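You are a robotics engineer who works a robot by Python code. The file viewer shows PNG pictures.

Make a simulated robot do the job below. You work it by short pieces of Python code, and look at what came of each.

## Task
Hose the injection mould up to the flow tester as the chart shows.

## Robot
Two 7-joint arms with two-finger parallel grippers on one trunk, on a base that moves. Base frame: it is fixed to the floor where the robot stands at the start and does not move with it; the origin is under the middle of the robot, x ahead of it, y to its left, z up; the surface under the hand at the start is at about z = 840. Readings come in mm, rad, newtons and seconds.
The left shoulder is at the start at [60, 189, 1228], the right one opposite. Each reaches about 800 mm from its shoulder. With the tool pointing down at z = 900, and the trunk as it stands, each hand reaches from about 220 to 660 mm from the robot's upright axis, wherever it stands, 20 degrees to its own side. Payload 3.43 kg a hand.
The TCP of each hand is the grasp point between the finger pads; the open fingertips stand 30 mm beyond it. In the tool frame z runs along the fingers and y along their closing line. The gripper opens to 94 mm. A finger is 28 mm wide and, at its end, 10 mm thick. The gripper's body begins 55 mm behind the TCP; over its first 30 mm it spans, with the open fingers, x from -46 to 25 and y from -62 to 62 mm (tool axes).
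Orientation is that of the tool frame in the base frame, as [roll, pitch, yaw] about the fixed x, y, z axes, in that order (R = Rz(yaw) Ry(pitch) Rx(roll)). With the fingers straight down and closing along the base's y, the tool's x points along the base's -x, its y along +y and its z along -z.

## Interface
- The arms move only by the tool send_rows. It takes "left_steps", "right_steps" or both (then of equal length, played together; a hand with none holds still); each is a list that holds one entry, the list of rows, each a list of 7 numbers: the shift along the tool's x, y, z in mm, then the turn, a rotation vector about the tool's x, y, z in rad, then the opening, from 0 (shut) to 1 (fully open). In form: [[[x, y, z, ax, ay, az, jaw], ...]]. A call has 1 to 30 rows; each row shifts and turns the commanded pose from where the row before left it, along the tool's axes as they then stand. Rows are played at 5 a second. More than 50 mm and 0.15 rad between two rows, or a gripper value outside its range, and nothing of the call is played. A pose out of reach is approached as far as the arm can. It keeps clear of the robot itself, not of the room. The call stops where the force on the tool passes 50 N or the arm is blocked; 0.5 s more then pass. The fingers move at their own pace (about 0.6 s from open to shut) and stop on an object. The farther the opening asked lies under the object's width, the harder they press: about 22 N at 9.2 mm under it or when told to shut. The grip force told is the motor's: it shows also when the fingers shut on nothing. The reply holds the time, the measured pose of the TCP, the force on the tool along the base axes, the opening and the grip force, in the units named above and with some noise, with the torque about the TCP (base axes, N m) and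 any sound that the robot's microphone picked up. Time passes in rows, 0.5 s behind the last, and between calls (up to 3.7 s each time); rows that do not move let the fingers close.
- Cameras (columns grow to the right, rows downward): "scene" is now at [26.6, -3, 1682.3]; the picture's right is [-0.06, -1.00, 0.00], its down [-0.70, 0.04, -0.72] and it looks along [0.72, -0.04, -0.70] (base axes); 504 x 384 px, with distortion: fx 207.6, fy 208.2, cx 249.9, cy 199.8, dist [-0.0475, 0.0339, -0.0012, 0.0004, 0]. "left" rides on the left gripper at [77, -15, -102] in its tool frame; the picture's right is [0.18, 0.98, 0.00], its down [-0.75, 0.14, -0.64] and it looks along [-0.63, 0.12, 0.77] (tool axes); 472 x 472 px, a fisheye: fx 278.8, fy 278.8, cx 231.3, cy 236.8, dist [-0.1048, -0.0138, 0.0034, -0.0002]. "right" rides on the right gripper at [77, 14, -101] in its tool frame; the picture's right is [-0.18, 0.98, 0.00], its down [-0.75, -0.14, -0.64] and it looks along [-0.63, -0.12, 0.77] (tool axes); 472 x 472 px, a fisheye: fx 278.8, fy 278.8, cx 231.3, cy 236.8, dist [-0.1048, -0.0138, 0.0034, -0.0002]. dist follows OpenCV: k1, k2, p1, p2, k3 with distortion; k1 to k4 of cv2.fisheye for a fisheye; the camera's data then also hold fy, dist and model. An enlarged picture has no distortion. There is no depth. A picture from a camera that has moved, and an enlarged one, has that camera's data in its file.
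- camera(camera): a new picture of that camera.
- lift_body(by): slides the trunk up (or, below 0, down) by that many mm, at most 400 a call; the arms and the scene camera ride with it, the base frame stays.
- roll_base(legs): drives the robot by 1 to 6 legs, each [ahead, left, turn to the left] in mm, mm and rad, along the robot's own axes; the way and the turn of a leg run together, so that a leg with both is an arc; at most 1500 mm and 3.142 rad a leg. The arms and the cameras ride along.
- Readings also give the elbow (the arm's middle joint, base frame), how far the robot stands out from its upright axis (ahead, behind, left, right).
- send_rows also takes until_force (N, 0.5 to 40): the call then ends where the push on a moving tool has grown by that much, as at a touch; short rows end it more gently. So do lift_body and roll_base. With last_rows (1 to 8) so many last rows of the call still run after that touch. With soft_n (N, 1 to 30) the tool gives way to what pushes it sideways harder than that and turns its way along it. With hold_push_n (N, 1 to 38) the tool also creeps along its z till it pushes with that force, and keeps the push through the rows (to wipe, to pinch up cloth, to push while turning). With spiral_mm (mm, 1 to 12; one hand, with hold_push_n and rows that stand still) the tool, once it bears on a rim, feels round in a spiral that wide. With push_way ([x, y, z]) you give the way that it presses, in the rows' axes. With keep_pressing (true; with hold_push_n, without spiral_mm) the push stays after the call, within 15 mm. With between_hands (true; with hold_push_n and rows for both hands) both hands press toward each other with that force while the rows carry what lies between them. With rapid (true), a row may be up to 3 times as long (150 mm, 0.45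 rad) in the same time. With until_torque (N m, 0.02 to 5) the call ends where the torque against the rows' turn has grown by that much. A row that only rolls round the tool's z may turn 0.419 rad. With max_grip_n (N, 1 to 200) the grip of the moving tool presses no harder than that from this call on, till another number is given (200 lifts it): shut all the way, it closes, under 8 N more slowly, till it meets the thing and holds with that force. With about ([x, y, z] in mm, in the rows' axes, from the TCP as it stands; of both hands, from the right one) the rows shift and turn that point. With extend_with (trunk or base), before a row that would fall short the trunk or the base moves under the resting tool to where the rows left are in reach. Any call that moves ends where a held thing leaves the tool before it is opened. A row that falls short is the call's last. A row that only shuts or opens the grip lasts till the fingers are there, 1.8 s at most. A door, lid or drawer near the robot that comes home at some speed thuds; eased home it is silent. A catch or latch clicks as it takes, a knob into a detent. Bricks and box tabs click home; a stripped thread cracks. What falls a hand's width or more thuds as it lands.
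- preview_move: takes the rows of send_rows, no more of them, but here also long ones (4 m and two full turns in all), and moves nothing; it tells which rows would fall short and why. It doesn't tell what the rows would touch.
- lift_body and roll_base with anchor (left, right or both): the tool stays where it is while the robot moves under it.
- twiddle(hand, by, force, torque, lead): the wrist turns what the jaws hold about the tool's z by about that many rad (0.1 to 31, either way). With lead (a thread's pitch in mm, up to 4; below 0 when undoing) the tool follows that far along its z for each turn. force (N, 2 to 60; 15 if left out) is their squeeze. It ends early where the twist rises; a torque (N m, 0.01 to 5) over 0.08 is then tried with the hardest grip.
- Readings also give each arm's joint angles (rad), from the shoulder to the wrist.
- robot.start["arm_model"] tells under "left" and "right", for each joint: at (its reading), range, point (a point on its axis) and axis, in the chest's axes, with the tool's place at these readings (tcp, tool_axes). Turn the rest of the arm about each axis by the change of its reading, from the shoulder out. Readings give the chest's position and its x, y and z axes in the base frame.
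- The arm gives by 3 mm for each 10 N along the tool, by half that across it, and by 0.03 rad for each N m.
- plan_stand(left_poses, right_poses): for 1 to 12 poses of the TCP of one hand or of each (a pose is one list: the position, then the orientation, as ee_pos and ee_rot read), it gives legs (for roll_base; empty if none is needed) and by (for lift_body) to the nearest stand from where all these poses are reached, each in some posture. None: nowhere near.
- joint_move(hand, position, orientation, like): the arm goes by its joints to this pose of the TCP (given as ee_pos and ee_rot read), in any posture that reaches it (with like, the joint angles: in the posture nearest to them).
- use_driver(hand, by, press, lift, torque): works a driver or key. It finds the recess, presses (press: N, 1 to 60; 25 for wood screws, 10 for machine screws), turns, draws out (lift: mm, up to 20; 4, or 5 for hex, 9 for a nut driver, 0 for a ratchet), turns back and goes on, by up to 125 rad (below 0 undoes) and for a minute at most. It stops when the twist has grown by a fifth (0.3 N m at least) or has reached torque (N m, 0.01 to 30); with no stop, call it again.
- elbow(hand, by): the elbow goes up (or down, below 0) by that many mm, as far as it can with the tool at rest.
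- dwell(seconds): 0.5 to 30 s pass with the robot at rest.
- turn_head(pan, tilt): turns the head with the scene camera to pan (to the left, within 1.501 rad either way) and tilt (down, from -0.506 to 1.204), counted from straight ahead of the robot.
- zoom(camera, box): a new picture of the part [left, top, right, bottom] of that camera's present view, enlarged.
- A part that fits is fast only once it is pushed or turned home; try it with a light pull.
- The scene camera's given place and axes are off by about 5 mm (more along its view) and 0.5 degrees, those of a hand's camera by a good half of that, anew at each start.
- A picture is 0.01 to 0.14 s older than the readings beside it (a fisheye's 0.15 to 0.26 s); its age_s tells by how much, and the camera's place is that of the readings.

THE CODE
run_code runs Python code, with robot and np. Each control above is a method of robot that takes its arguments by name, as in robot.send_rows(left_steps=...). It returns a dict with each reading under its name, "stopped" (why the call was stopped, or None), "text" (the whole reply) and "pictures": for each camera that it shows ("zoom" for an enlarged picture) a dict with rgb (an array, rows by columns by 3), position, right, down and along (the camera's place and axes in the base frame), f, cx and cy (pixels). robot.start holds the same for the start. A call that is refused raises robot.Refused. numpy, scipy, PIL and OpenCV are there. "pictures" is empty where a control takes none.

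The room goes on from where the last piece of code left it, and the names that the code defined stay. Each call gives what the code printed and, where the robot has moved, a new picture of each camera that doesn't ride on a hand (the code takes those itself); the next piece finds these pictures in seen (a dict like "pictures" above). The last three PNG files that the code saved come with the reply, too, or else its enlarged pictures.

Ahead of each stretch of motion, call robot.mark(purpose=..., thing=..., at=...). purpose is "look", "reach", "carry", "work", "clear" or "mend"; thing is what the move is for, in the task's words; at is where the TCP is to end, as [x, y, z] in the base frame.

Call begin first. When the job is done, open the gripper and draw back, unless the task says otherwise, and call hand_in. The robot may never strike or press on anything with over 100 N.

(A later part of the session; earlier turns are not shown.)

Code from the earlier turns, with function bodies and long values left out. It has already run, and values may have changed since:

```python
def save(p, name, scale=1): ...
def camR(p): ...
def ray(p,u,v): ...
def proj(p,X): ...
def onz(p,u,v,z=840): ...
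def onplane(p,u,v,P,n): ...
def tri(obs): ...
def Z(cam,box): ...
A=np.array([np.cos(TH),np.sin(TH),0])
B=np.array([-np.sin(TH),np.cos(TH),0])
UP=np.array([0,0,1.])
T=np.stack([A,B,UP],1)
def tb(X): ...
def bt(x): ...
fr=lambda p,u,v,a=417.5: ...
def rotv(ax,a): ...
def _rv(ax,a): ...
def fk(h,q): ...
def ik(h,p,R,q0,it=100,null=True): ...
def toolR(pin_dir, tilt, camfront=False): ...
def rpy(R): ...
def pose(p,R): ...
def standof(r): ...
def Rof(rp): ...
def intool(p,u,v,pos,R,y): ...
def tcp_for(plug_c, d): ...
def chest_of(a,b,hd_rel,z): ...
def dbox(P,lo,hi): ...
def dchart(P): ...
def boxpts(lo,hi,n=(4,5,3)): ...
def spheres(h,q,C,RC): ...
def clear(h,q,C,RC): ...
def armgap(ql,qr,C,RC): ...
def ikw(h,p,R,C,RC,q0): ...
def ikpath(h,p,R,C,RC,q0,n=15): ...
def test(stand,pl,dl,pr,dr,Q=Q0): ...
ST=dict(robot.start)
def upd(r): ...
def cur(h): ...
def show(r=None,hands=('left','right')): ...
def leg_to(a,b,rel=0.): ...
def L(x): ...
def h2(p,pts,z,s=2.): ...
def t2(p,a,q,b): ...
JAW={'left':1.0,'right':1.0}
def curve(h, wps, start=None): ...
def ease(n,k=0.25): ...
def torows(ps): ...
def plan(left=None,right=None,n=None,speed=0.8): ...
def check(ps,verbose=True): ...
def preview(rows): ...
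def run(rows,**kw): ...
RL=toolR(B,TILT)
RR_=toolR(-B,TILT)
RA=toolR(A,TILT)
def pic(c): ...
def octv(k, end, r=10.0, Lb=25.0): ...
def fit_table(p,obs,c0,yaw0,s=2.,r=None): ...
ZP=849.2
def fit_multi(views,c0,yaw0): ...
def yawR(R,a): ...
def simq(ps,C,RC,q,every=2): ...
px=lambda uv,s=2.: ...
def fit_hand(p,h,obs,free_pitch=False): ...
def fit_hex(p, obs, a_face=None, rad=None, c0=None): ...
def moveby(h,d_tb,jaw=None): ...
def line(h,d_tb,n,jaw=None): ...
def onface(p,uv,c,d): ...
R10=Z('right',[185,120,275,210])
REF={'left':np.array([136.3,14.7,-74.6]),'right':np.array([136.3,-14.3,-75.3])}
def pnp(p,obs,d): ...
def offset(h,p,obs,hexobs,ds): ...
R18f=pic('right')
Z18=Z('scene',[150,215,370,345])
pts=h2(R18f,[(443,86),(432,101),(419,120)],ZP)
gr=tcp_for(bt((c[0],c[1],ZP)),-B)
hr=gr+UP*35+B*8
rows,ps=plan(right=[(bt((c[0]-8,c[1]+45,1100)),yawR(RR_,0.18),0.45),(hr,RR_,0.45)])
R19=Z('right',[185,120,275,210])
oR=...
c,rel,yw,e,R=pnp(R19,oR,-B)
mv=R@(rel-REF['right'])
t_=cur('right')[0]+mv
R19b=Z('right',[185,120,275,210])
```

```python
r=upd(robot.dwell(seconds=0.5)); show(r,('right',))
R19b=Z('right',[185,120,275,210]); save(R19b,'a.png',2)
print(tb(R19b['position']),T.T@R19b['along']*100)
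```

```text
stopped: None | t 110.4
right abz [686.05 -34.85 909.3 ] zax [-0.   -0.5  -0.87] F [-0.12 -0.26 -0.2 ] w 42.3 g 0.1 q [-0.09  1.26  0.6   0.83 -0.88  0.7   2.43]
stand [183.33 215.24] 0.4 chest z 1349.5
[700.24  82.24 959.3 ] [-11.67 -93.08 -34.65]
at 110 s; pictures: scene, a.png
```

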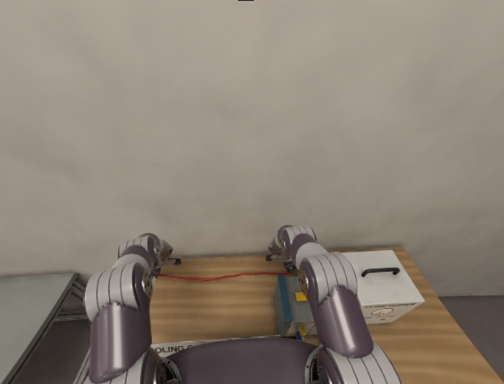

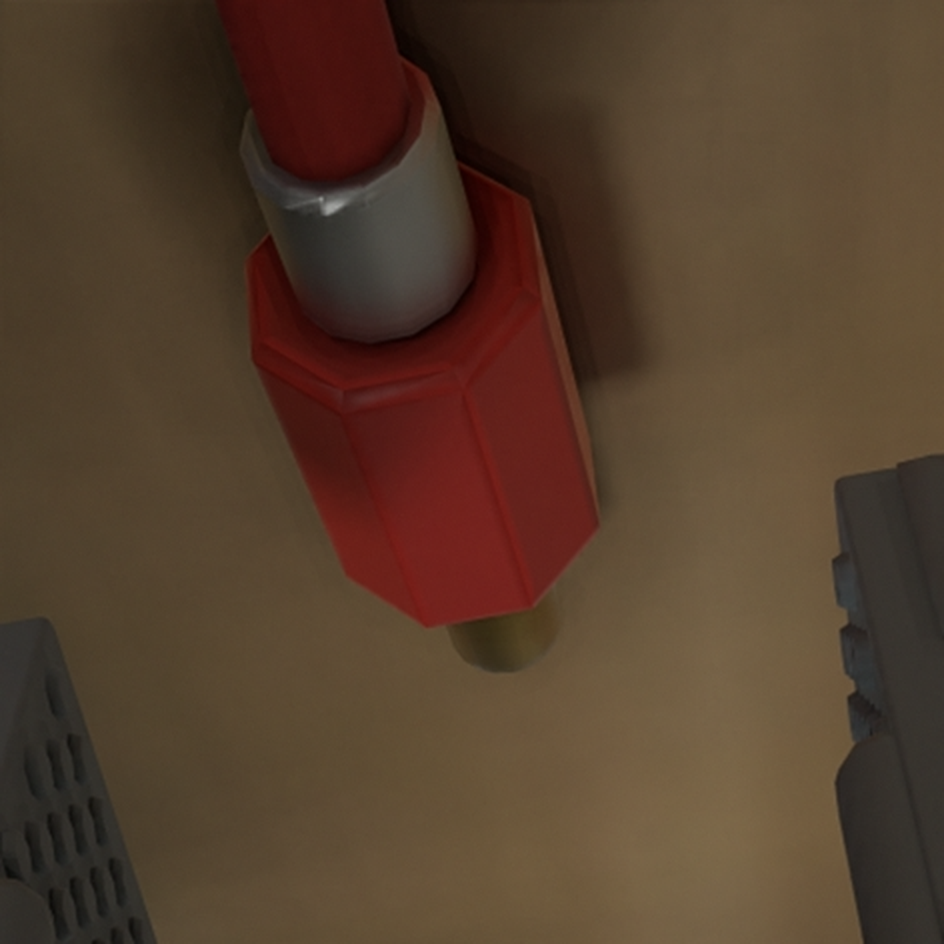

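```python
oR=[(3,-1,(343,415)),(2,-1,(466,391)),(3,1,(427,627)),(2,1,(532,607)),(4,-1,(252,360)),(1,-1,(541,297)),(4,1,(346,575)),(1,1,(600,523)),(5,-1,(247,259)),(0,-1,(529,200))]
c,rel,yw,e,R=pnp(R19b,oR,-B); mv=R@(rel-REF['right']); t_=cur('right')[0]+mv
print(tb(c),rel,yw,e,'move',tb(mv),'target',tb(t_))
assert e<2.5 and abs(t_[2]-874.5)<2.5 and abs(yw)<6
t_[2]=874.4
rows,ps=plan(right=[(t_,yawR(RR_,np.radians(yw)),0.38)],n=4)
rows['right']+=[[0,0,0,0,0,0,0.38],[0,0,0,0,0,0,0.0],[0,0,0,0,0,0,0.0]]
r=run(rows)
R20=Z('right',[180,160,290,270]); save(R20,'a.png',2)
```

```text
[684.04 -60.37 849.69] [ 142.61  -16.21 -109.61] 1.7817343042913407 0.6821130272398667 move [ -1.91  -6.31 -34.31] target [684.14 -41.15 874.99]
stopped: None | t 112.3
  > right joints allow a turn about the tool's z of: [0.698, -5.585]
left abz [682.31 628.77 919.9 ] zax [-0.    0.5  -0.87] F [-0.22  0.02 -0.9 ] w 17.5 g 22.2 q [ 0.27  1.23  0.67  0.72 -0.99  0.61  2.16]
right abz [682.72 -41.64 872.9 ] zax [ 0.02 -0.5  -0.87] F [-1.15  0.21  0.2 ] w 17.7 g 22.0 q [-0.08  1.39  0.58  0.74 -0.92  0.68  2.42]
stand [183.33 215.24] 0.4 chest z 1349.5
at 112 s; pictures: scene, a.png
```

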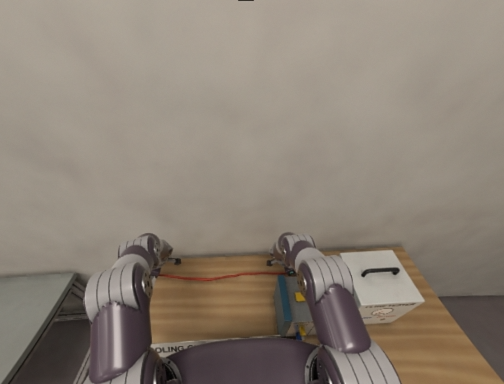

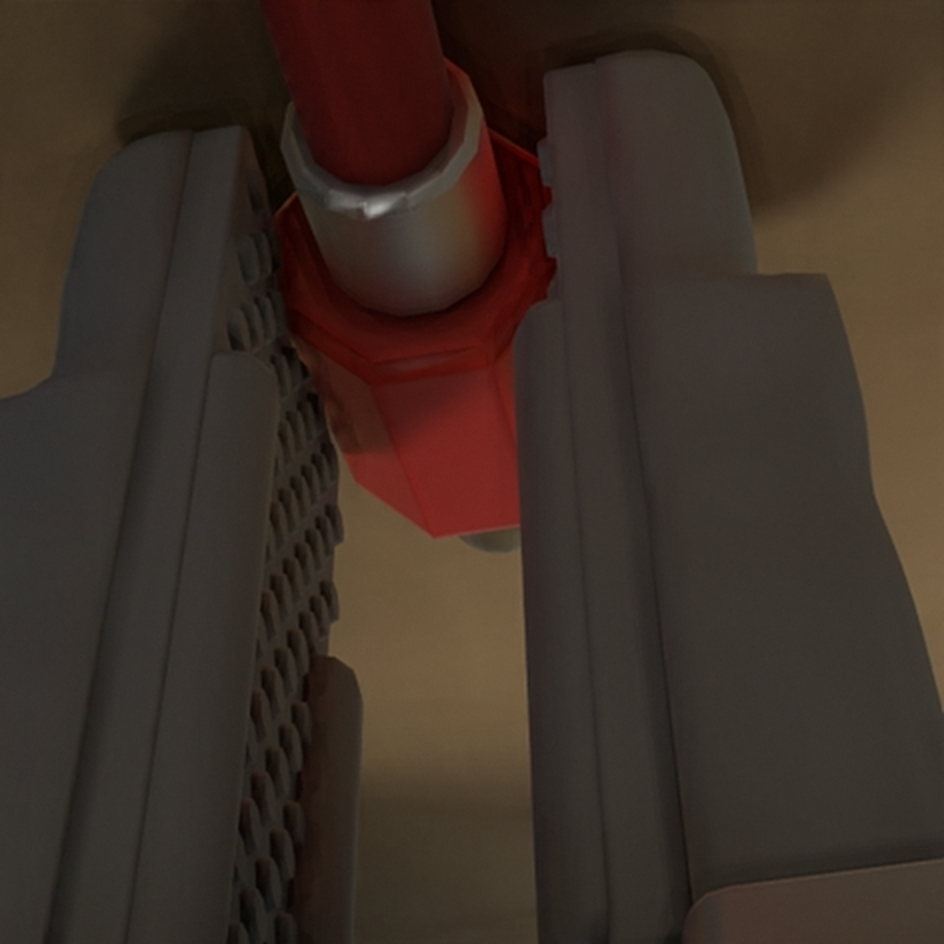

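```python
lw=[(bt((680,612,1030)),None,None),(bt((640,572,1190)),None,None),(bt((590,540,1285)),yawR(RL,-0.28),None)]
rw=[(bt((684,-44,1000)),None,None),(bt((645,-68,1190)),None,None),(bt((590,-90,1285)),yawR(RR_,0.28),None)]
rows,ps=plan(left=lw,right=rw,speed=0.75); check(ps); preview(rows)
print([round(float(np.linalg.norm(a[0]-b[0]))) for a,b in zip(ps['left'],ps['right'])])
```

```text
left n 15 ikerr 0.1 q [ 0.12 -0.14  0.72  1.73 -0.74  0.75  1.7 ] {'wall': (55, 'body', 0)}
right n 15 ikerr 0.2 q [ 0.05 -0.08  0.61  1.82 -0.76  0.76  1.79] {'mould': (36, 'body', 0), 'table': (58, 'cam', 0), 'wall': (54, 'body', 2)}
gap (248, 'L0', 'L0', 0)
preview: every row is in reach
[672, 671, 669, 666, 661, 656, 652, 648, 644, 641, 638, 635, 633, 631, 630, 630]
at 112 s; pictures: scene
```

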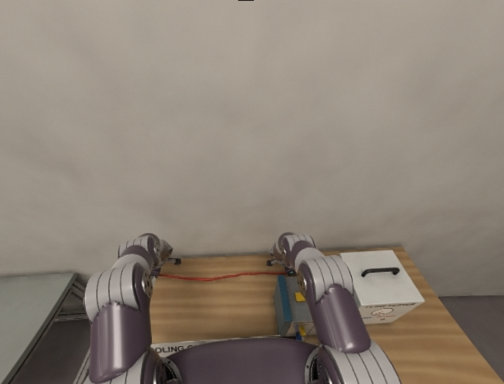

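```python
robot.mark(purpose='carry',thing='red hose',at=L(bt((388,-78.5,991))))
r=run(rows)
Z21=Z('scene',[110,170,390,384]); save(Z21,'a.png',2)
```

```text
stopped: None | t 116.4
  > left joints allow a turn about the tool's z of: [4.712, -1.396]
  > right joints allow a turn about the tool's z of: [1.222, -4.887]
left abz [ 587.54  538.46 1286.1 ] zax [ 0.14  0.49 -0.86] F [-1.06  0.56 -0.9 ] w 17.5 g 22.1 q [ 0.11 -0.21  0.85  1.64 -0.73  0.78  1.69]
right abz [ 588.92  -88.88 1284.7 ] zax [ 0.14 -0.48 -0.87] F [ 0.8  -0.13  0.2 ] w 17.7 g 22.0 q [ 0.06 -0.07  0.6   1.82 -0.76  0.75  1.79]
stand [183.33 215.24] 0.4 chest z 1352.8
at 116 s; pictures: scene, a.png
```

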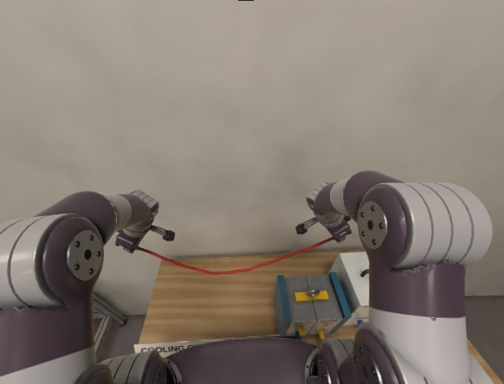

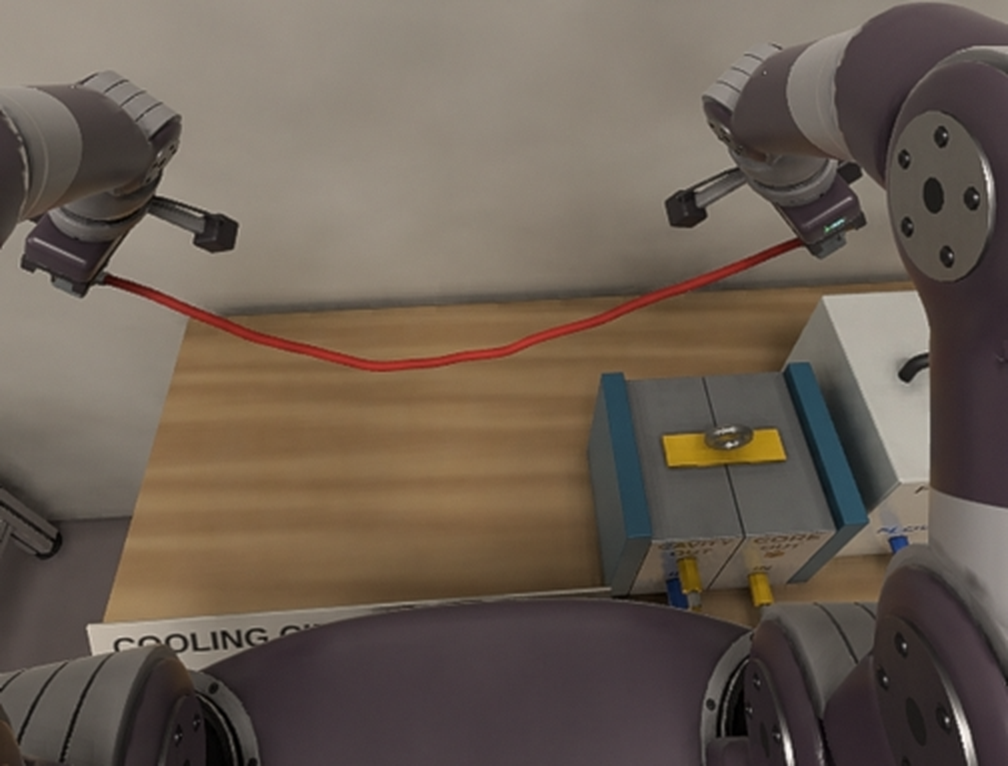

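```python
r=upd(robot.roll_base(legs=[leg_to(-270,-205)])); show(r)
r=upd(robot.lift_body(by=-205)); show(r)
hl=bt((362.5,-78.7,990.7)); hr=bt((382,-331,924.5))
rows,ps=plan(left=[(bt((205,-38,1100)),yawR(RA,0.55),None),(bt((295,-76,1050)),yawR(RA,0.08),None),(hl,RA,None)],
             right=[(bt((215,-372,1085)),yawR(RA,-0.55),None),(bt((312,-334,1005)),yawR(RA,-0.08),None),(hr,RA,None)],speed=0.7)
check(ps)
for h in rows: rows[h]+=[[0,0,0,0,0,0,0.]]
preview(rows)
C=np.array(ST['chest position']); RC=np.array(ST['chest axes']).T
q1=simq(ps,C,RC,{h:np.array(ST[h+'_joint angles']) for h in ps},2)
```

```text
stopped: None | t 120.1
left abz [ 135.7   119.92 1285.5 ] zax [ 0.14  0.48 -0.86] F [ 0.25 -0.66 -1.4 ] w 17.5 g 21.2 q [ 0.11 -0.21  0.85  1.64 -0.73  0.78  1.69]
right abz [ 132.38 -505.98 1285.  ] zax [ 0.13 -0.48 -0.87] F [-0.18 -0.39 -0.5 ] w 17.7 g 21.7 q [ 0.06 -0.07  0.6   1.82 -0.76  0.75  1.79]
stand [-270.77 -200.1 ] -0.5 chest z 1352.8
stopped: None | t 123.1
left abz [ 134.28  119.71 1080.5 ] zax [ 0.14  0.48 -0.86] F [-0.34  0.62  0.  ] w 17.5 g 22.3 q [ 0.11 -0.21  0.86  1.64 -0.73  0.77  1.7 ]
right abz [ 130.68 -507.15 1081.6 ] zax [ 0.13 -0.48 -0.87] F [-0.57  0.96 -0.2 ] w 17.7 g 22.1 q [ 0.06 -0.07  0.62  1.81 -0.76  0.75  1.8 ]
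stand [-270.77 -200.1 ] -0.5 chest z 1151.1
left n 19 ikerr 0.2 q [-0.13  0.61  0.51  1.17 -0.2   0.34  0.31] {'mould': (47, 'body', 19)}
right n 19 ikerr 0.2 q [-0.13  0.94  0.23  1.23 -0.26  0.24  0.36] {'tester': (46, 'body', 19)}
gap (118, 'body', 'body', 12)
preview: every row is in reach
0 [ 0.11 -0.2   0.86  1.64 -0.73  0.77  1.7 ] [ 0.05 -0.06  0.62  1.81 -0.76  0.75  1.8 ] [np.float64(0.0), np.float64(0.0)] 248 [(159, 'chart'), (269, 'tester')]
2 [ 0.07 -0.22  0.86  1.65 -0.73  0.77  1.68] [ 0.01 -0.07  0.62  1.82 -0.76  0.74  1.78] [np.float64(0.2), np.float64(0.1)] 248 [(161, 'chart'), (265, 'tester')]
4 [-0.03 -0.24  0.84  1.67 -0.71  0.76  1.63] [-0.07 -0.08  0.61  1.82 -0.77  0.72  1.74] [np.float64(0.0), np.float64(0.0)] 234 [(169, 'chart'), (248, 'tester')]
6 [-0.15 -0.22  0.82  1.66 -0.7   0.74  1.54] [-0.16 -0.05  0.6   1.8  -0.78  0.66  1.63] [np.float64(0.0), np.float64(0.0)] 171 [(191, 'chart'), (228, 'tester')]
8 [-0.21 -0.17  0.79  1.62 -0.68  0.68  1.4 ] [-0.21  0.01  0.56  1.76 -0.76  0.6   1.48] [np.float64(0.0), np.float64(0.0)] 133 [(208, 'chart'), (209, 'tester')]
10 [-0.23 -0.1   0.75  1.58 -0.63  0.6   1.2 ] [-0.21  0.1   0.52  1.7  -0.71  0.5   1.25] [np.float64(0.0), np.float64(0.0)] 124 [(195, 'chart'), (188, 'tester')]
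12 [-0.2   0.03  0.7   1.52 -0.54  0.47  0.91] [-0.19  0.28  0.47  1.62 -0.64  0.34  0.97] [np.float64(0.1), np.float64(0.1)] 118 [(163, 'chart'), (149, 'tester')]
14 [-0.17  0.23  0.63  1.43 -0.38  0.37  0.59] [-0.16  0.53  0.38  1.51 -0.5   0.24  0.68] [np.float64(0.1), np.float64(0.2)] 122 [(136, 'chart'), (108, 'tester')]
16 [-0.14  0.44  0.56  1.3  -0.26  0.34  0.4 ] [-0.14  0.77  0.28  1.36 -0.34  0.22  0.46] [np.float64(0.0), np.float64(0.1)] 128 [(88, 'mould'), (72, 'tester')]
18 [-0.13  0.58  0.52  1.19 -0.21  0.34  0.32] [-0.13  0.91  0.24  1.25 -0.27  0.23  0.37] [np.float64(0.0), np.float64(0.0)] 128 [(54, 'mould'), (50, 'tester')]
19 [-0.13  0.61  0.51  1.17 -0.2   0.34  0.31] [-0.13  0.94  0.23  1.23 -0.26  0.24  0.36] [np.float64(0.1), np.float64(0.1)] 128 [(47, 'mould'), (46, 'tester')]
at 123 s; pictures: scene
```

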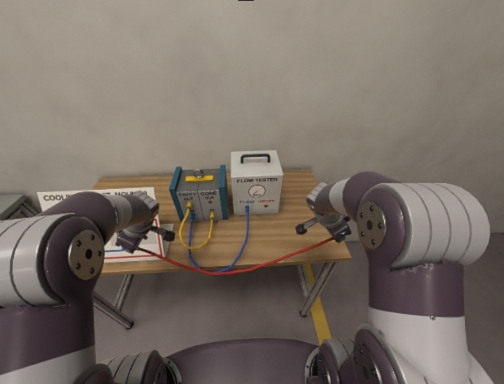

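```python
r=run(rows)
L22=Z('left',[180,160,290,270]); R22=Z('right',[180,160,290,270]); save(L22,'a.png',2); save(R22,'b.png',2); L22f=pic('left'); R22f=pic('right')
save(np.concatenate([L22f['rgb'],R22f['rgb']],1),'c.png',2)
```

```text
stopped: None | t 127.5
  > left joints allow a turn about the tool's z of: [3.316, -2.618]
  > right joints allow a turn about the tool's z of: [2.618, -3.316]
left abz [363.38 -78.73 989.9 ] zax [ 0.5  -0.   -0.87] F [ 0.4   0.36 -0.9 ] w 17.5 g 22.1 q [-0.13  0.6   0.51  1.18 -0.21  0.34  0.32]
right abz [ 382.79 -332.5   922.6 ] zax [ 0.5  -0.   -0.87] F [-0.44  0.05 -0.1 ] w 17.7 g 22.2 q [-0.12  0.92  0.25  1.22 -0.27  0.23  0.36]
stand [-270.77 -200.1 ] -0.5 chest z 1151.5
at 127 s; pictures: scene, a.png, b.png, c.png
```

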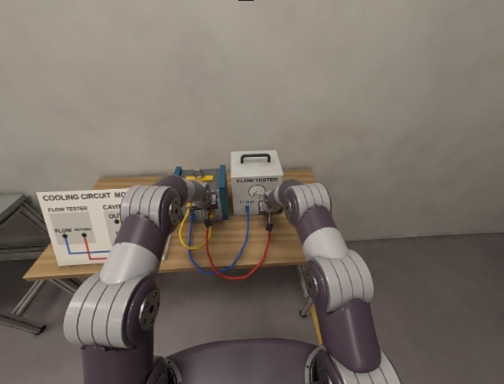

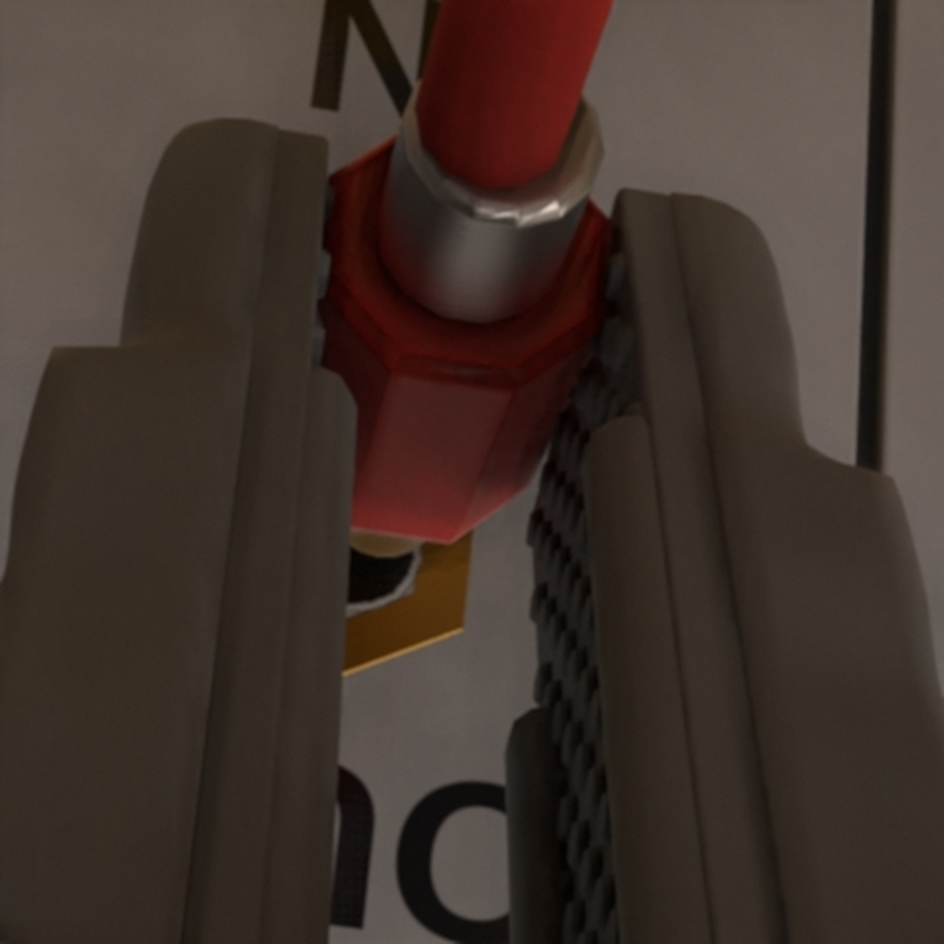

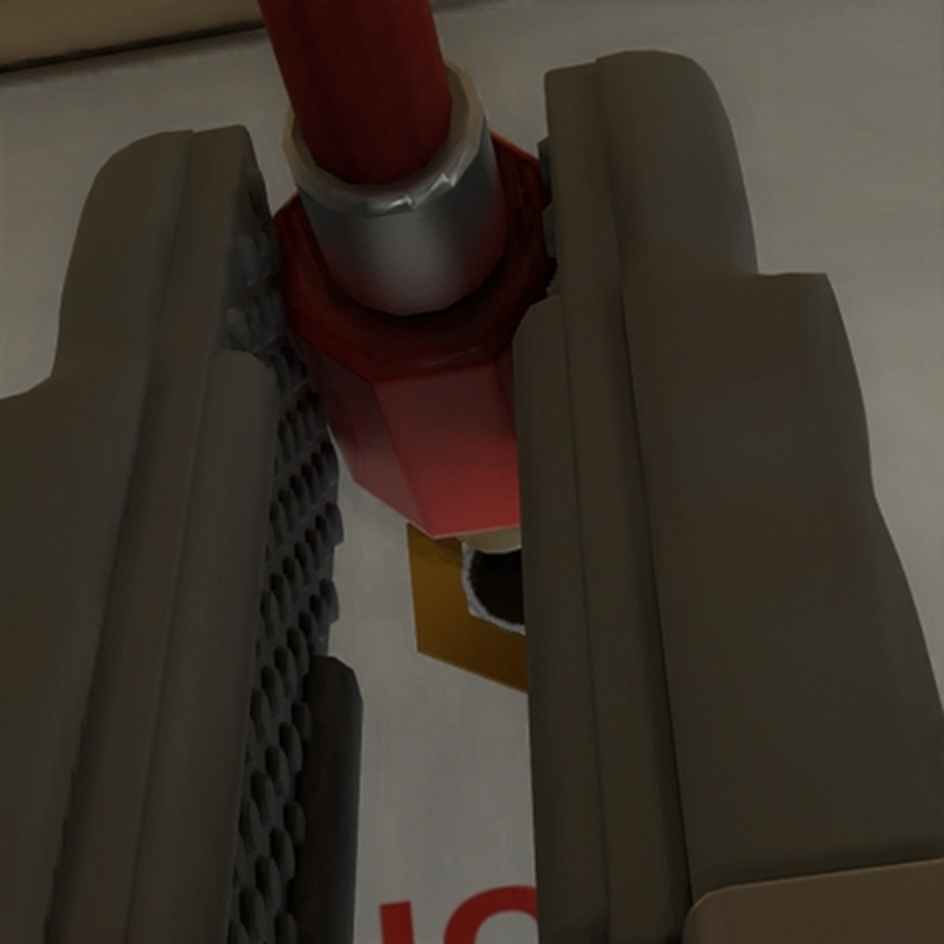

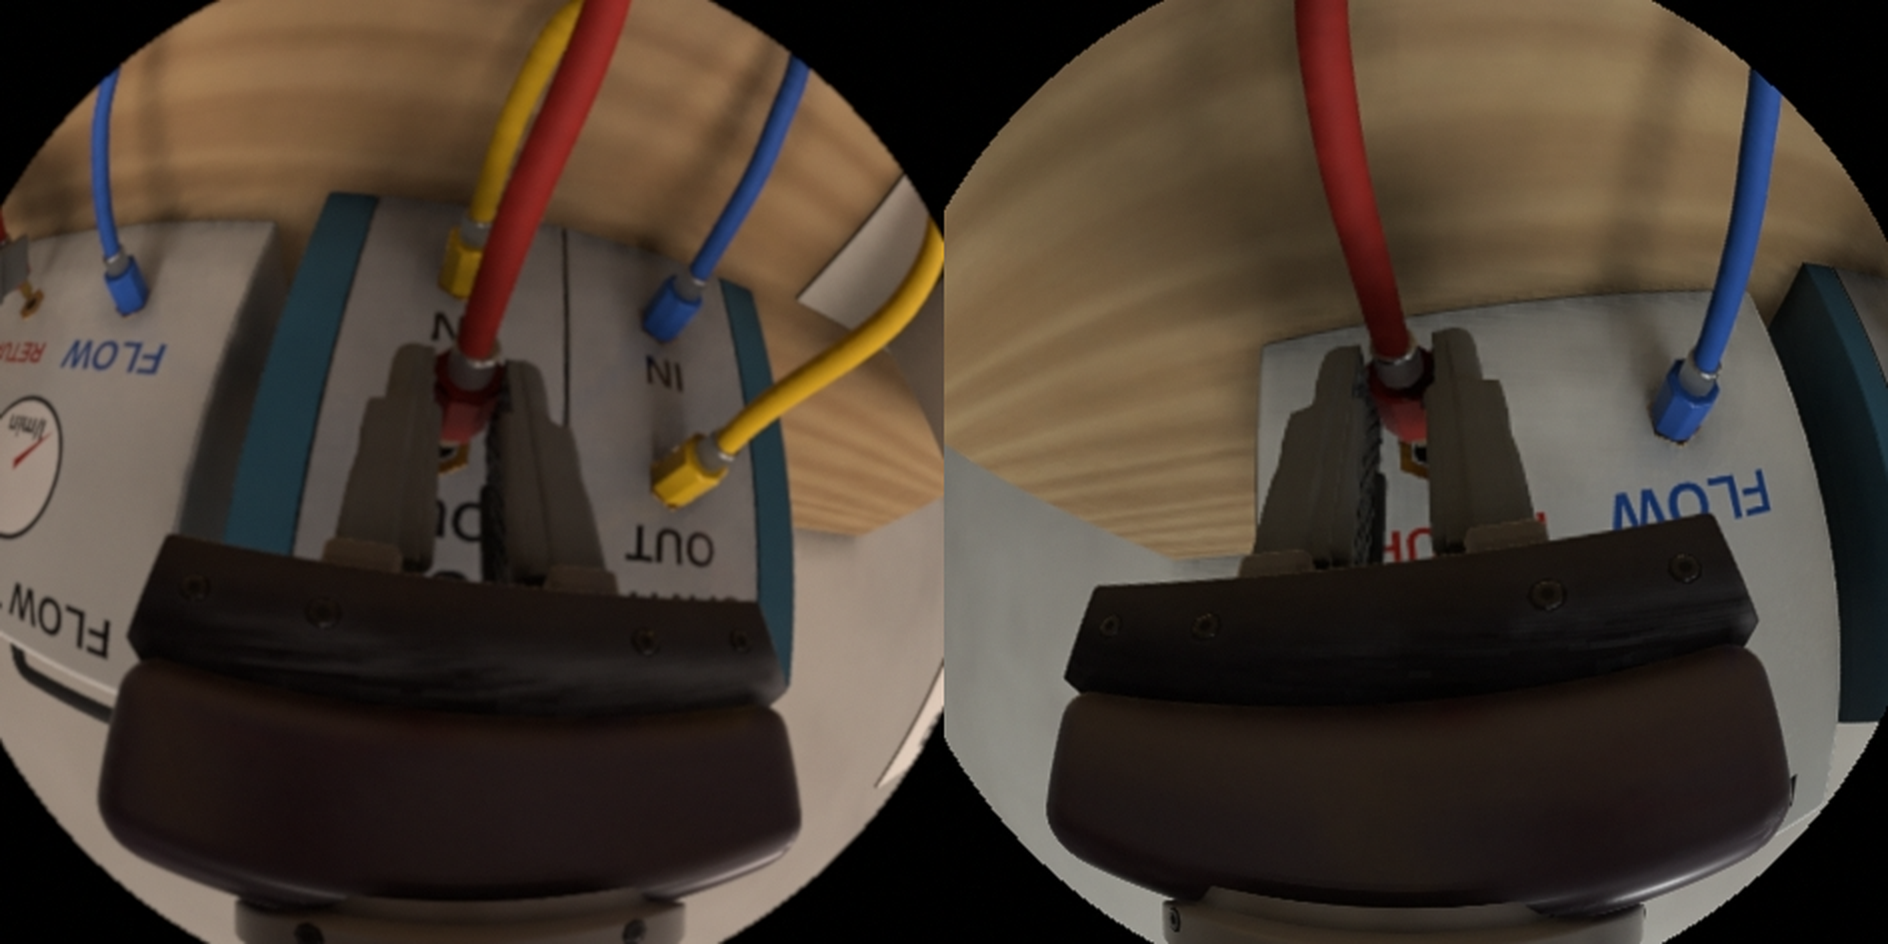

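```python
oL=[(3,-1,(392,375)),(2,-1,(513,390)),(2,1,(453,544)),(5,-1,(328,181)),(0,-1,(611,221)),(1,-1,(606,325)),(4,-1,(322,292))]
cL,outL=offset('left',L22,oL,[(0,11.55,(340,677)),(60,11.55,(463,629)),(60,6.15,(413,592))],(37,39,41))
oR=[(3,-1,(374,383)),(2,-1,(494,363)),(3,1,(433,539)),(4,1,(355,481)),(4,-1,(281,321)),(5,-1,(273,217)),(0,-1,(540,162))]
cR,outR=offset('right',R22,oR,[(-60,11.55,(418,651)),(-120,11.55,(407,525)),(-60,6.15,(470,613))],(38,40,42))
print([tb(onz(R22,*px(uv))-cR) for uv in [(5,71),(130,49),(250,27)]])
```

```text
left plug [383.3 -79.  966.1] from cam [137.87  15.21 -75.1 ] err 1.81 pitch -0.3
37 [37.   -0.91  0.27] [37.   -1.15  0.24] [37.   -0.99  0.31]
39 [39.   -0.75 -0.46] [39.   -0.88 -0.55] [39.   -0.77 -0.51]
41 [41.   -0.58 -1.18] [41.   -0.6  -1.34] [41.   -0.54 -1.33]
right plug [ 401.65 -331.45  896.29] from cam [137.27 -14.68 -75.71] err 2.23 pitch -0.8
38 [38.    0.84  2.36] [38.    0.89  2.36] [38.    0.83  2.34]
40 [40.    0.56  1.58] [40.    0.62  1.45] [40.    0.61  1.53]
42 [42.    0.29  0.81] [42.    0.35  0.55] [42.    0.39  0.73]
[array([ 37.78, -43.5 , -56.29]), array([ 37.78, -31.2 , -56.29]), array([ 37.66, -19.51, -56.29])]
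at 127 s; pictures: none, as the robot has not moved
```

```python
robot.mark(purpose='work',thing='red hose plug into core OUT',at=L(cur('left')[0]+bt((25,-0.9,-0.1))))
r=run({'left':line('left',(2.5,-0.9,-0.1),1)+line('left',(44,0,0),11)},until_force=25)
save(Z('left',[180,160,290,270]),'a.png',1)
if 'snap' in r['text']:
    robot.mark(purpose='work',thing='red hose plug into RETURN',at=L(cur('right')[0]+bt((24.5,0.7,2.2))))
    r=run({'right':line('right',(2,0.7,2.2),1)+line('right',(44,0,0),11)},until_force=25)
    save(Z('right',[180,160,290,270]),'b.png',1)
```

```text
stopped: stopped in row 11 (left hand): the force on the tool changed by as much as was asked; the commanded pose now lies on the row's line, as far along as the tool got | t 130.2
  > left joints allow a turn about the tool's z of: [3.142, -2.618]
  > heard: snap
  > stopped in row 11 (left hand): the force on the tool changed by as much as was asked; the commanded pose now lies on the row's line, as far along as the tool got
left abz [390.1  -79.09 989.5 ] zax [ 0.48  0.   -0.88] F [-5.44  0.85  0.  ] w 17.5 g 21.4 q [-0.13  0.73  0.42  1.04 -0.15  0.45  0.26]
right abz [ 382.96 -331.26  922.5 ] zax [ 0.5  -0.   -0.87] F [-0.23 -0.51  0.4 ] w 17.7 g 21.9 q [-0.12  0.93  0.25  1.22 -0.26  0.24  0.35]
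stand [-270.46 -200.09] -0.5 chest z 1150.3
stopped: stopped in row 10 (right hand): the force on the tool changed by as much as was asked; the commanded pose now lies on the row's line, as far along as the tool got | t 132.8
  > right joints allow a turn about the tool's z of: [2.793, -3.316]
  > heard: snap
  > stopped in row 10 (right hand): the force on the tool changed by as much as was asked; the commanded pose now lies on the row's line, as far along as the tool got
left abz [389.79 -79.1  989.3 ] zax [ 0.49  0.   -0.87] F [-4.27  0.86  0.7 ] w 17.5 g 22.1 q [-0.13  0.73  0.43  1.05 -0.16  0.43  0.27]
right abz [ 407.68 -330.56  924.1 ] zax [ 0.48 -0.   -0.87] F [-4.54 -0.42  1.8 ] w 17.7 g 22.0 q [-0.12  1.03  0.17  1.09 -0.16  0.35  0.25]
stand [-270.64 -200.16] -0.5 chest z 1150.4
at 133 s; pictures: scene, a.png, b.png
```

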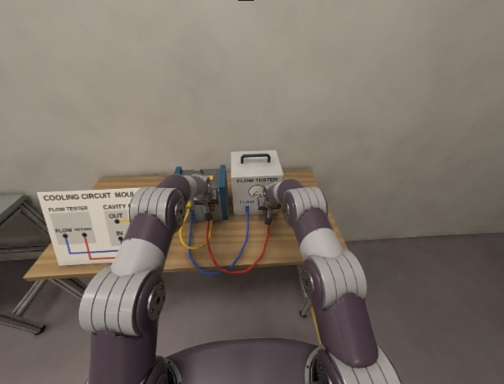

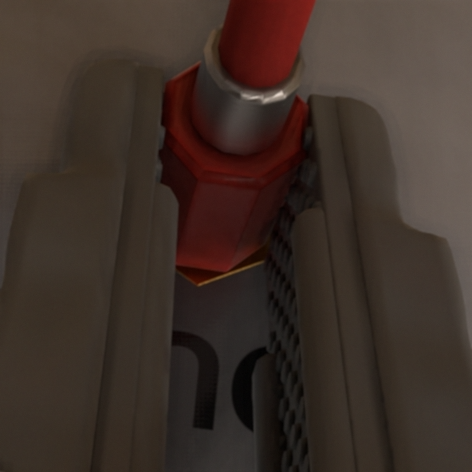

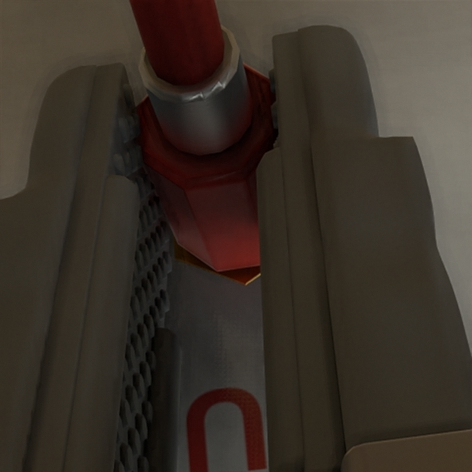

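```python
robot.mark(purpose='work',thing='light pull on both red plugs',at=L(cur('left')[0]-A*2))
r=run({'left':line('left',(-5.3,0,0),2)+line('left',(0,0,0),2),'right':line('right',(-5.3,0,0),2)+line('right',(0,0,0),2)})
assert tb(ST['right_ft_force'])[0]>2.5 and tb(ST['left_ft_force'])[0]>2.5
JAW.update(left=0.42,right=0.42); pl,_=cur('left'); pr,_=cur('right')
rows,ps=plan(left=[(pl-RA[:,2]*60,None,0.45),(bt((275,-50,1090)),yawR(RA,0.15),0.8),(bt((190,20,1100)),yawR(toolR(A,0.3),0.35),1.0)],
             right=[(pr-RA[:,2]*60,None,0.45),(bt((290,-360,1040)),yawR(RA,-0.15),0.8),(bt((190,-430,1080)),yawR(toolR(A,0.3),-0.35),1.0)])
check(ps)
for h in rows: rows[h]=line(h,(1.5,0,0),2,0.42)+rows[h]+[[0,0,0,0,0,0,1.]]
robot.mark(purpose='clear',thing='red hose',at=L(bt((190,20,1100))))
r=run(rows)
Z23=Z('scene',[160,145,300,290]); save(Z23,'a.png',2)
save(np.concatenate([pic('left')['rgb'],pic('right')['rgb']],1),'c.png',2)
```

```text
stopped: None | t 133.7
  > left joints allow a turn about the tool's z of: [3.316, -2.618]
  > right joints allow a turn about the tool's z of: [2.618, -3.316]
left abz [389.56 -79.08 989.1 ] zax [ 0.5   0.   -0.87] F [ 5.99  2.24 -1.1 ] w 17.5 g 22.3 q [-0.13  0.7   0.45  1.07 -0.18  0.41  0.28]
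right abz [ 405.88 -331.45  923.1 ] zax [ 0.5  -0.01 -0.87] F [ 5.04 -1.21 -1.3 ] w 17.7 g 21.6 q [-0.12  1.    0.2   1.12 -0.21  0.3   0.3 ]
stand [-270.55 -200.12] -0.5 chest z 1149.9
left n 10 ikerr 0.1 q [ 0.04 -0.03  0.54  1.7  -0.15  0.65  0.42] {'mould': (24, 'body', 0), 'eye': (68, 'body', 0), 'tester': (49, 'body', 0)}
right n 10 ikerr 0.2 q [ 0.05  0.15  0.28  1.89 -0.17  0.53  0.43] {'tester': (22, 'body', 0)}
gap (127, 'body', 'body', 0)
stopped: None | t 138.2
  > left joints allow a turn about the tool's z of: [3.316, -2.618]
  > right joints allow a turn about the tool's z of: [2.618, -3.316]
left abz [ 187.33   20.08 1100.8 ] zax [ 0.27  0.1  -0.96] F [ 0.32 -0.84  0.9 ] w 93.4 g 0.0 q [ 0.04 -0.03  0.54  1.7  -0.14  0.65  0.41]
right abz [ 189.3  -432.07 1081.2 ] zax [ 0.27 -0.1  -0.96] F [0.48 0.71 0.3 ] w 93.4 g 0.1 q [ 0.06  0.14  0.3   1.87 -0.15  0.54  0.4 ]
stand [-270.77 -200.1 ] -0.5 chest z 1150.9
at 138 s; pictures: scene, a.png, c.png
```

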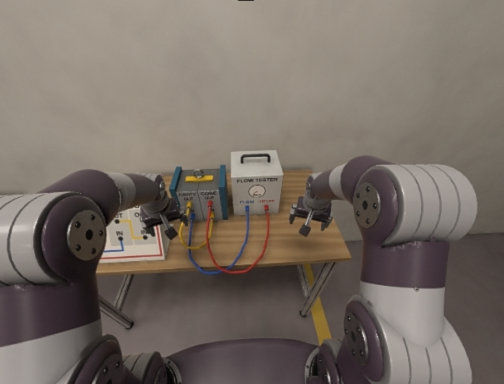

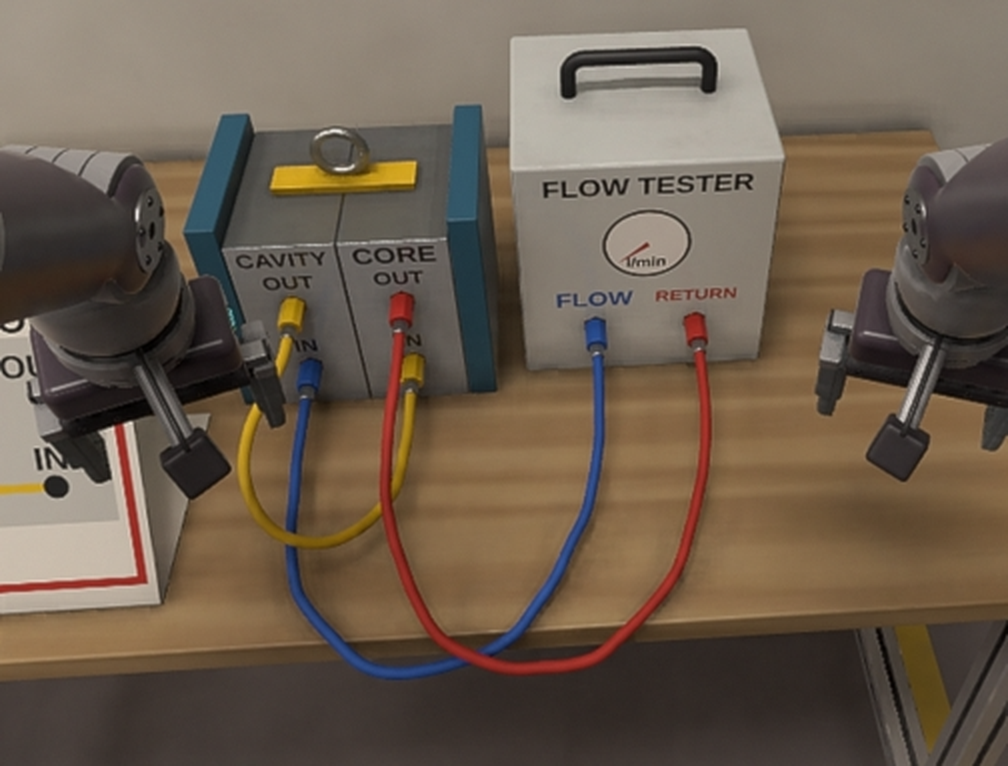

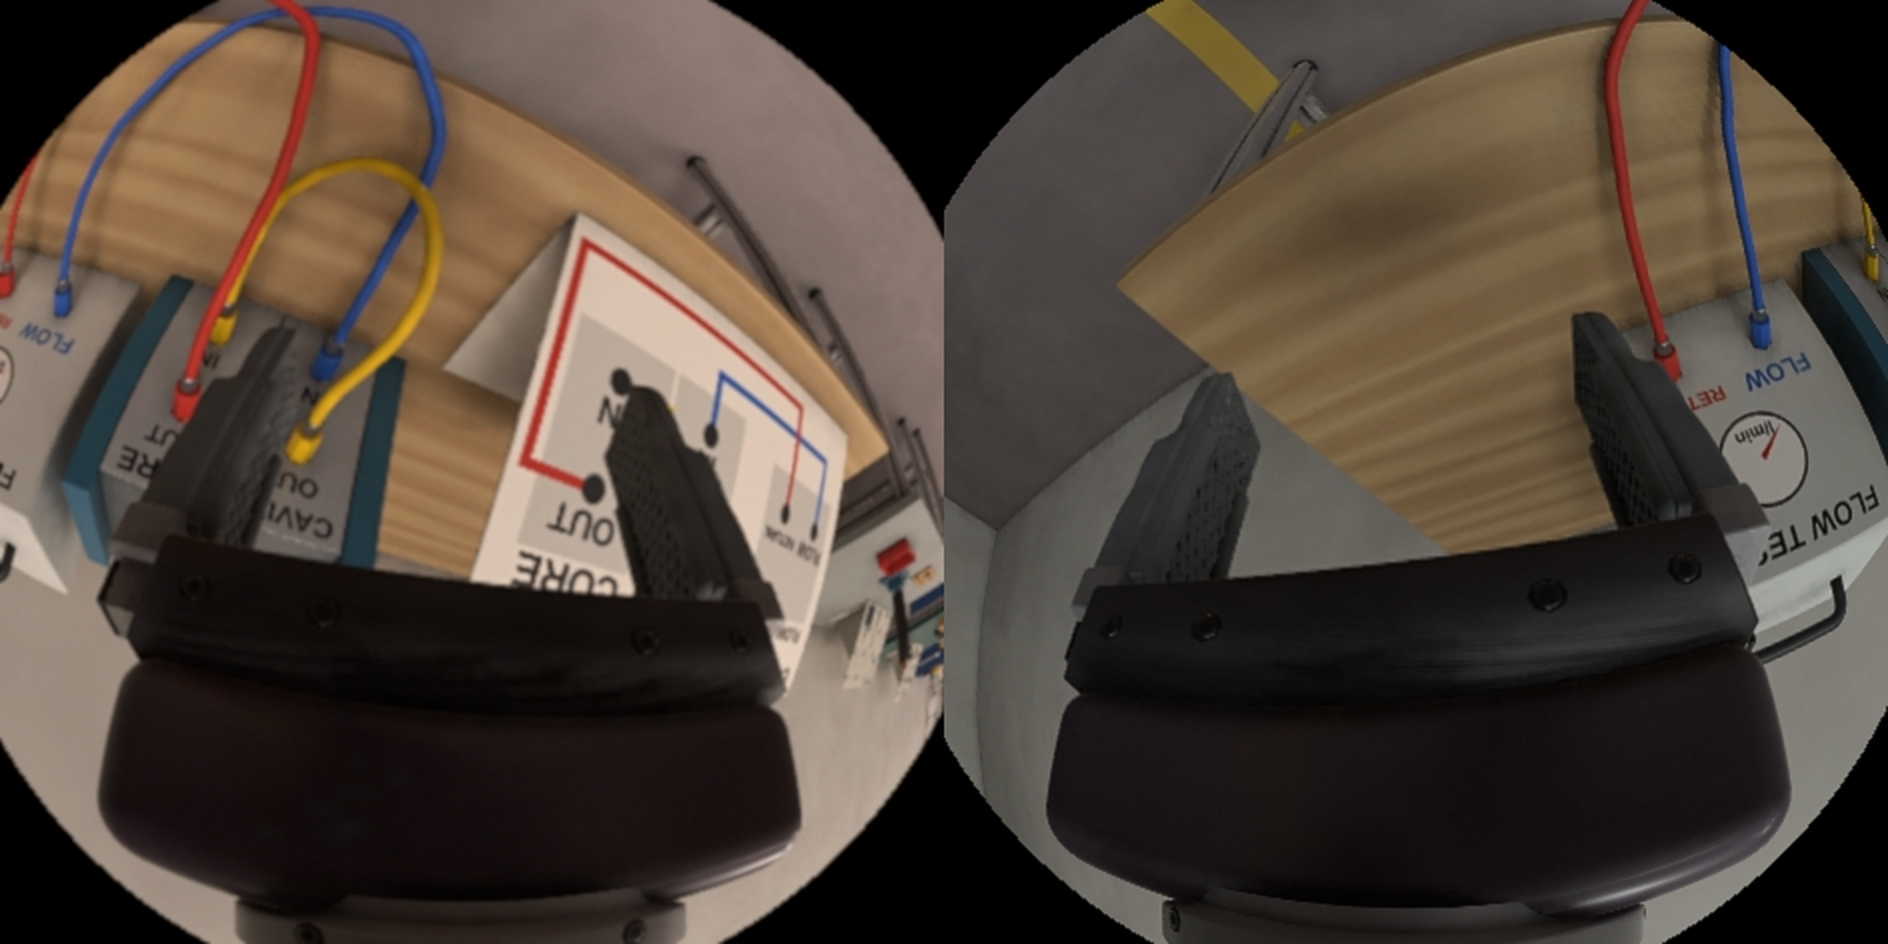

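```python
Lf=pic('left')
print('chart corners',h2(Lf,[(580,213),(443,367),(848,437)],840),'were (212,112),(406,111),(207,530)')
print('mould, tester',h2(Z23,[(497,390),(527,369),(759,357)],840),'were (410,-144),(435,-175),(435,-393)')
save(Z('scene',[180,195,230,230]),'a.png',2); save(Z('scene',[235,195,280,228]),'b.png',2)
```

```text
chart corners [array([221.1 , 113.56, 840.  ]), array([410.76, 111.23, 840.  ]), array([218.42, 541.32, 840.  ])] were (212,112),(406,111),(207,530)
mould, tester [array([ 411.18, -144.83,  840.  ]), array([ 435.18, -172.78,  840.  ]), array([ 435.61, -392.96,  840.  ])] were (410,-144),(435,-175),(435,-393)
at 138 s; pictures: a.png, b.png
```

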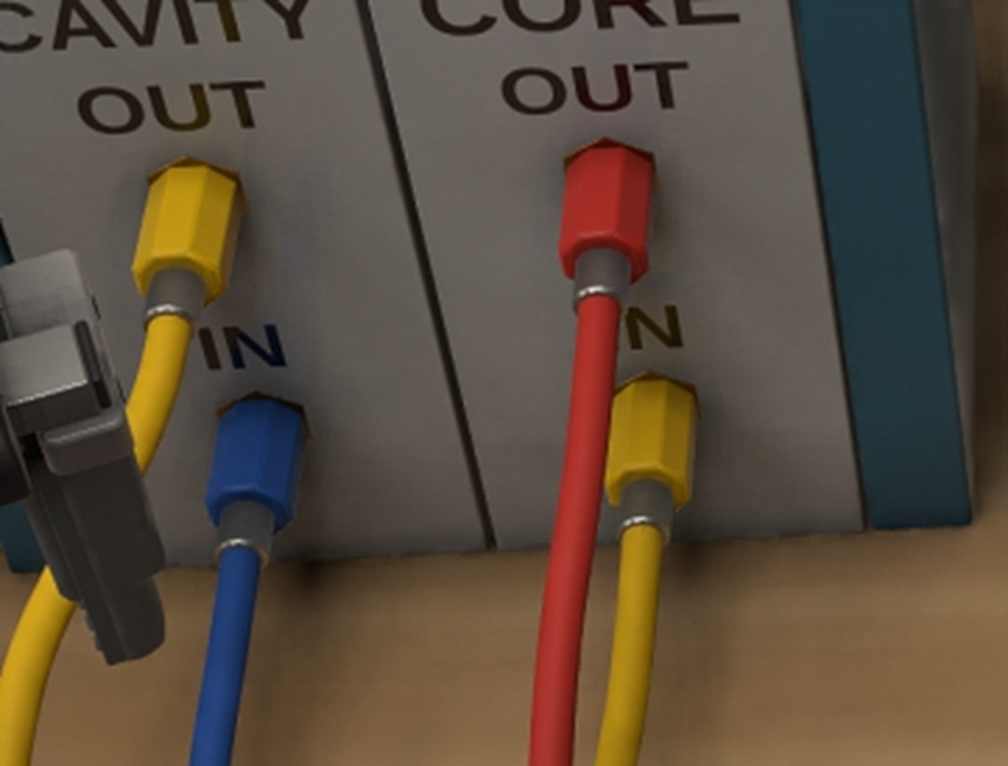

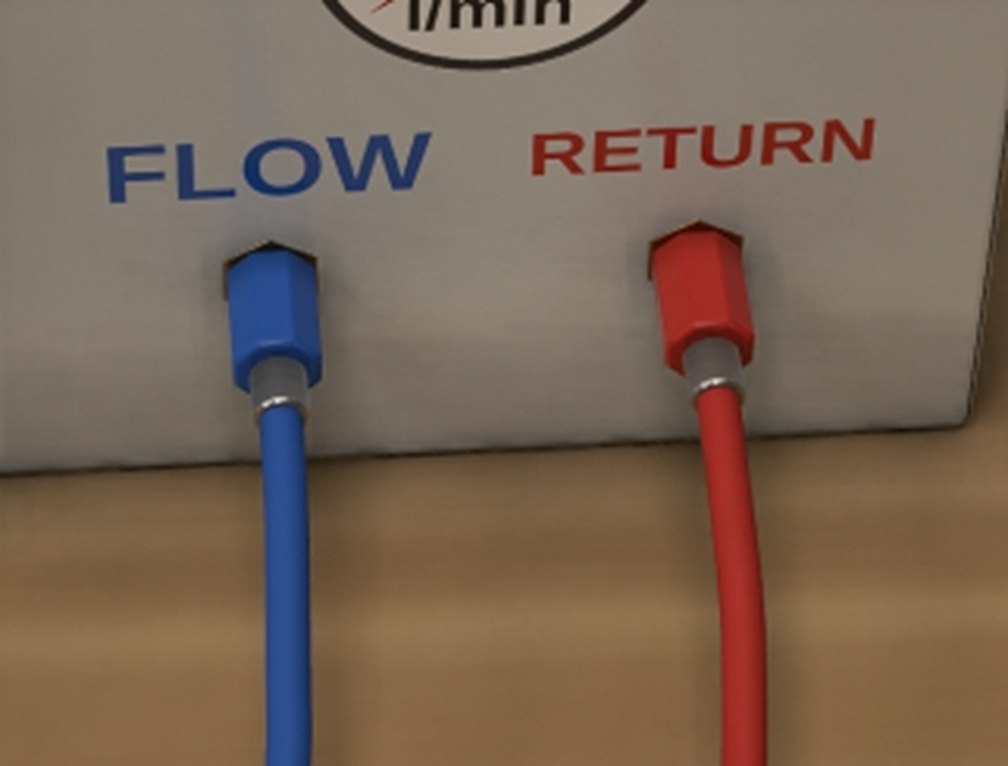

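Request:
hand_in()

```text
Handed in.
```

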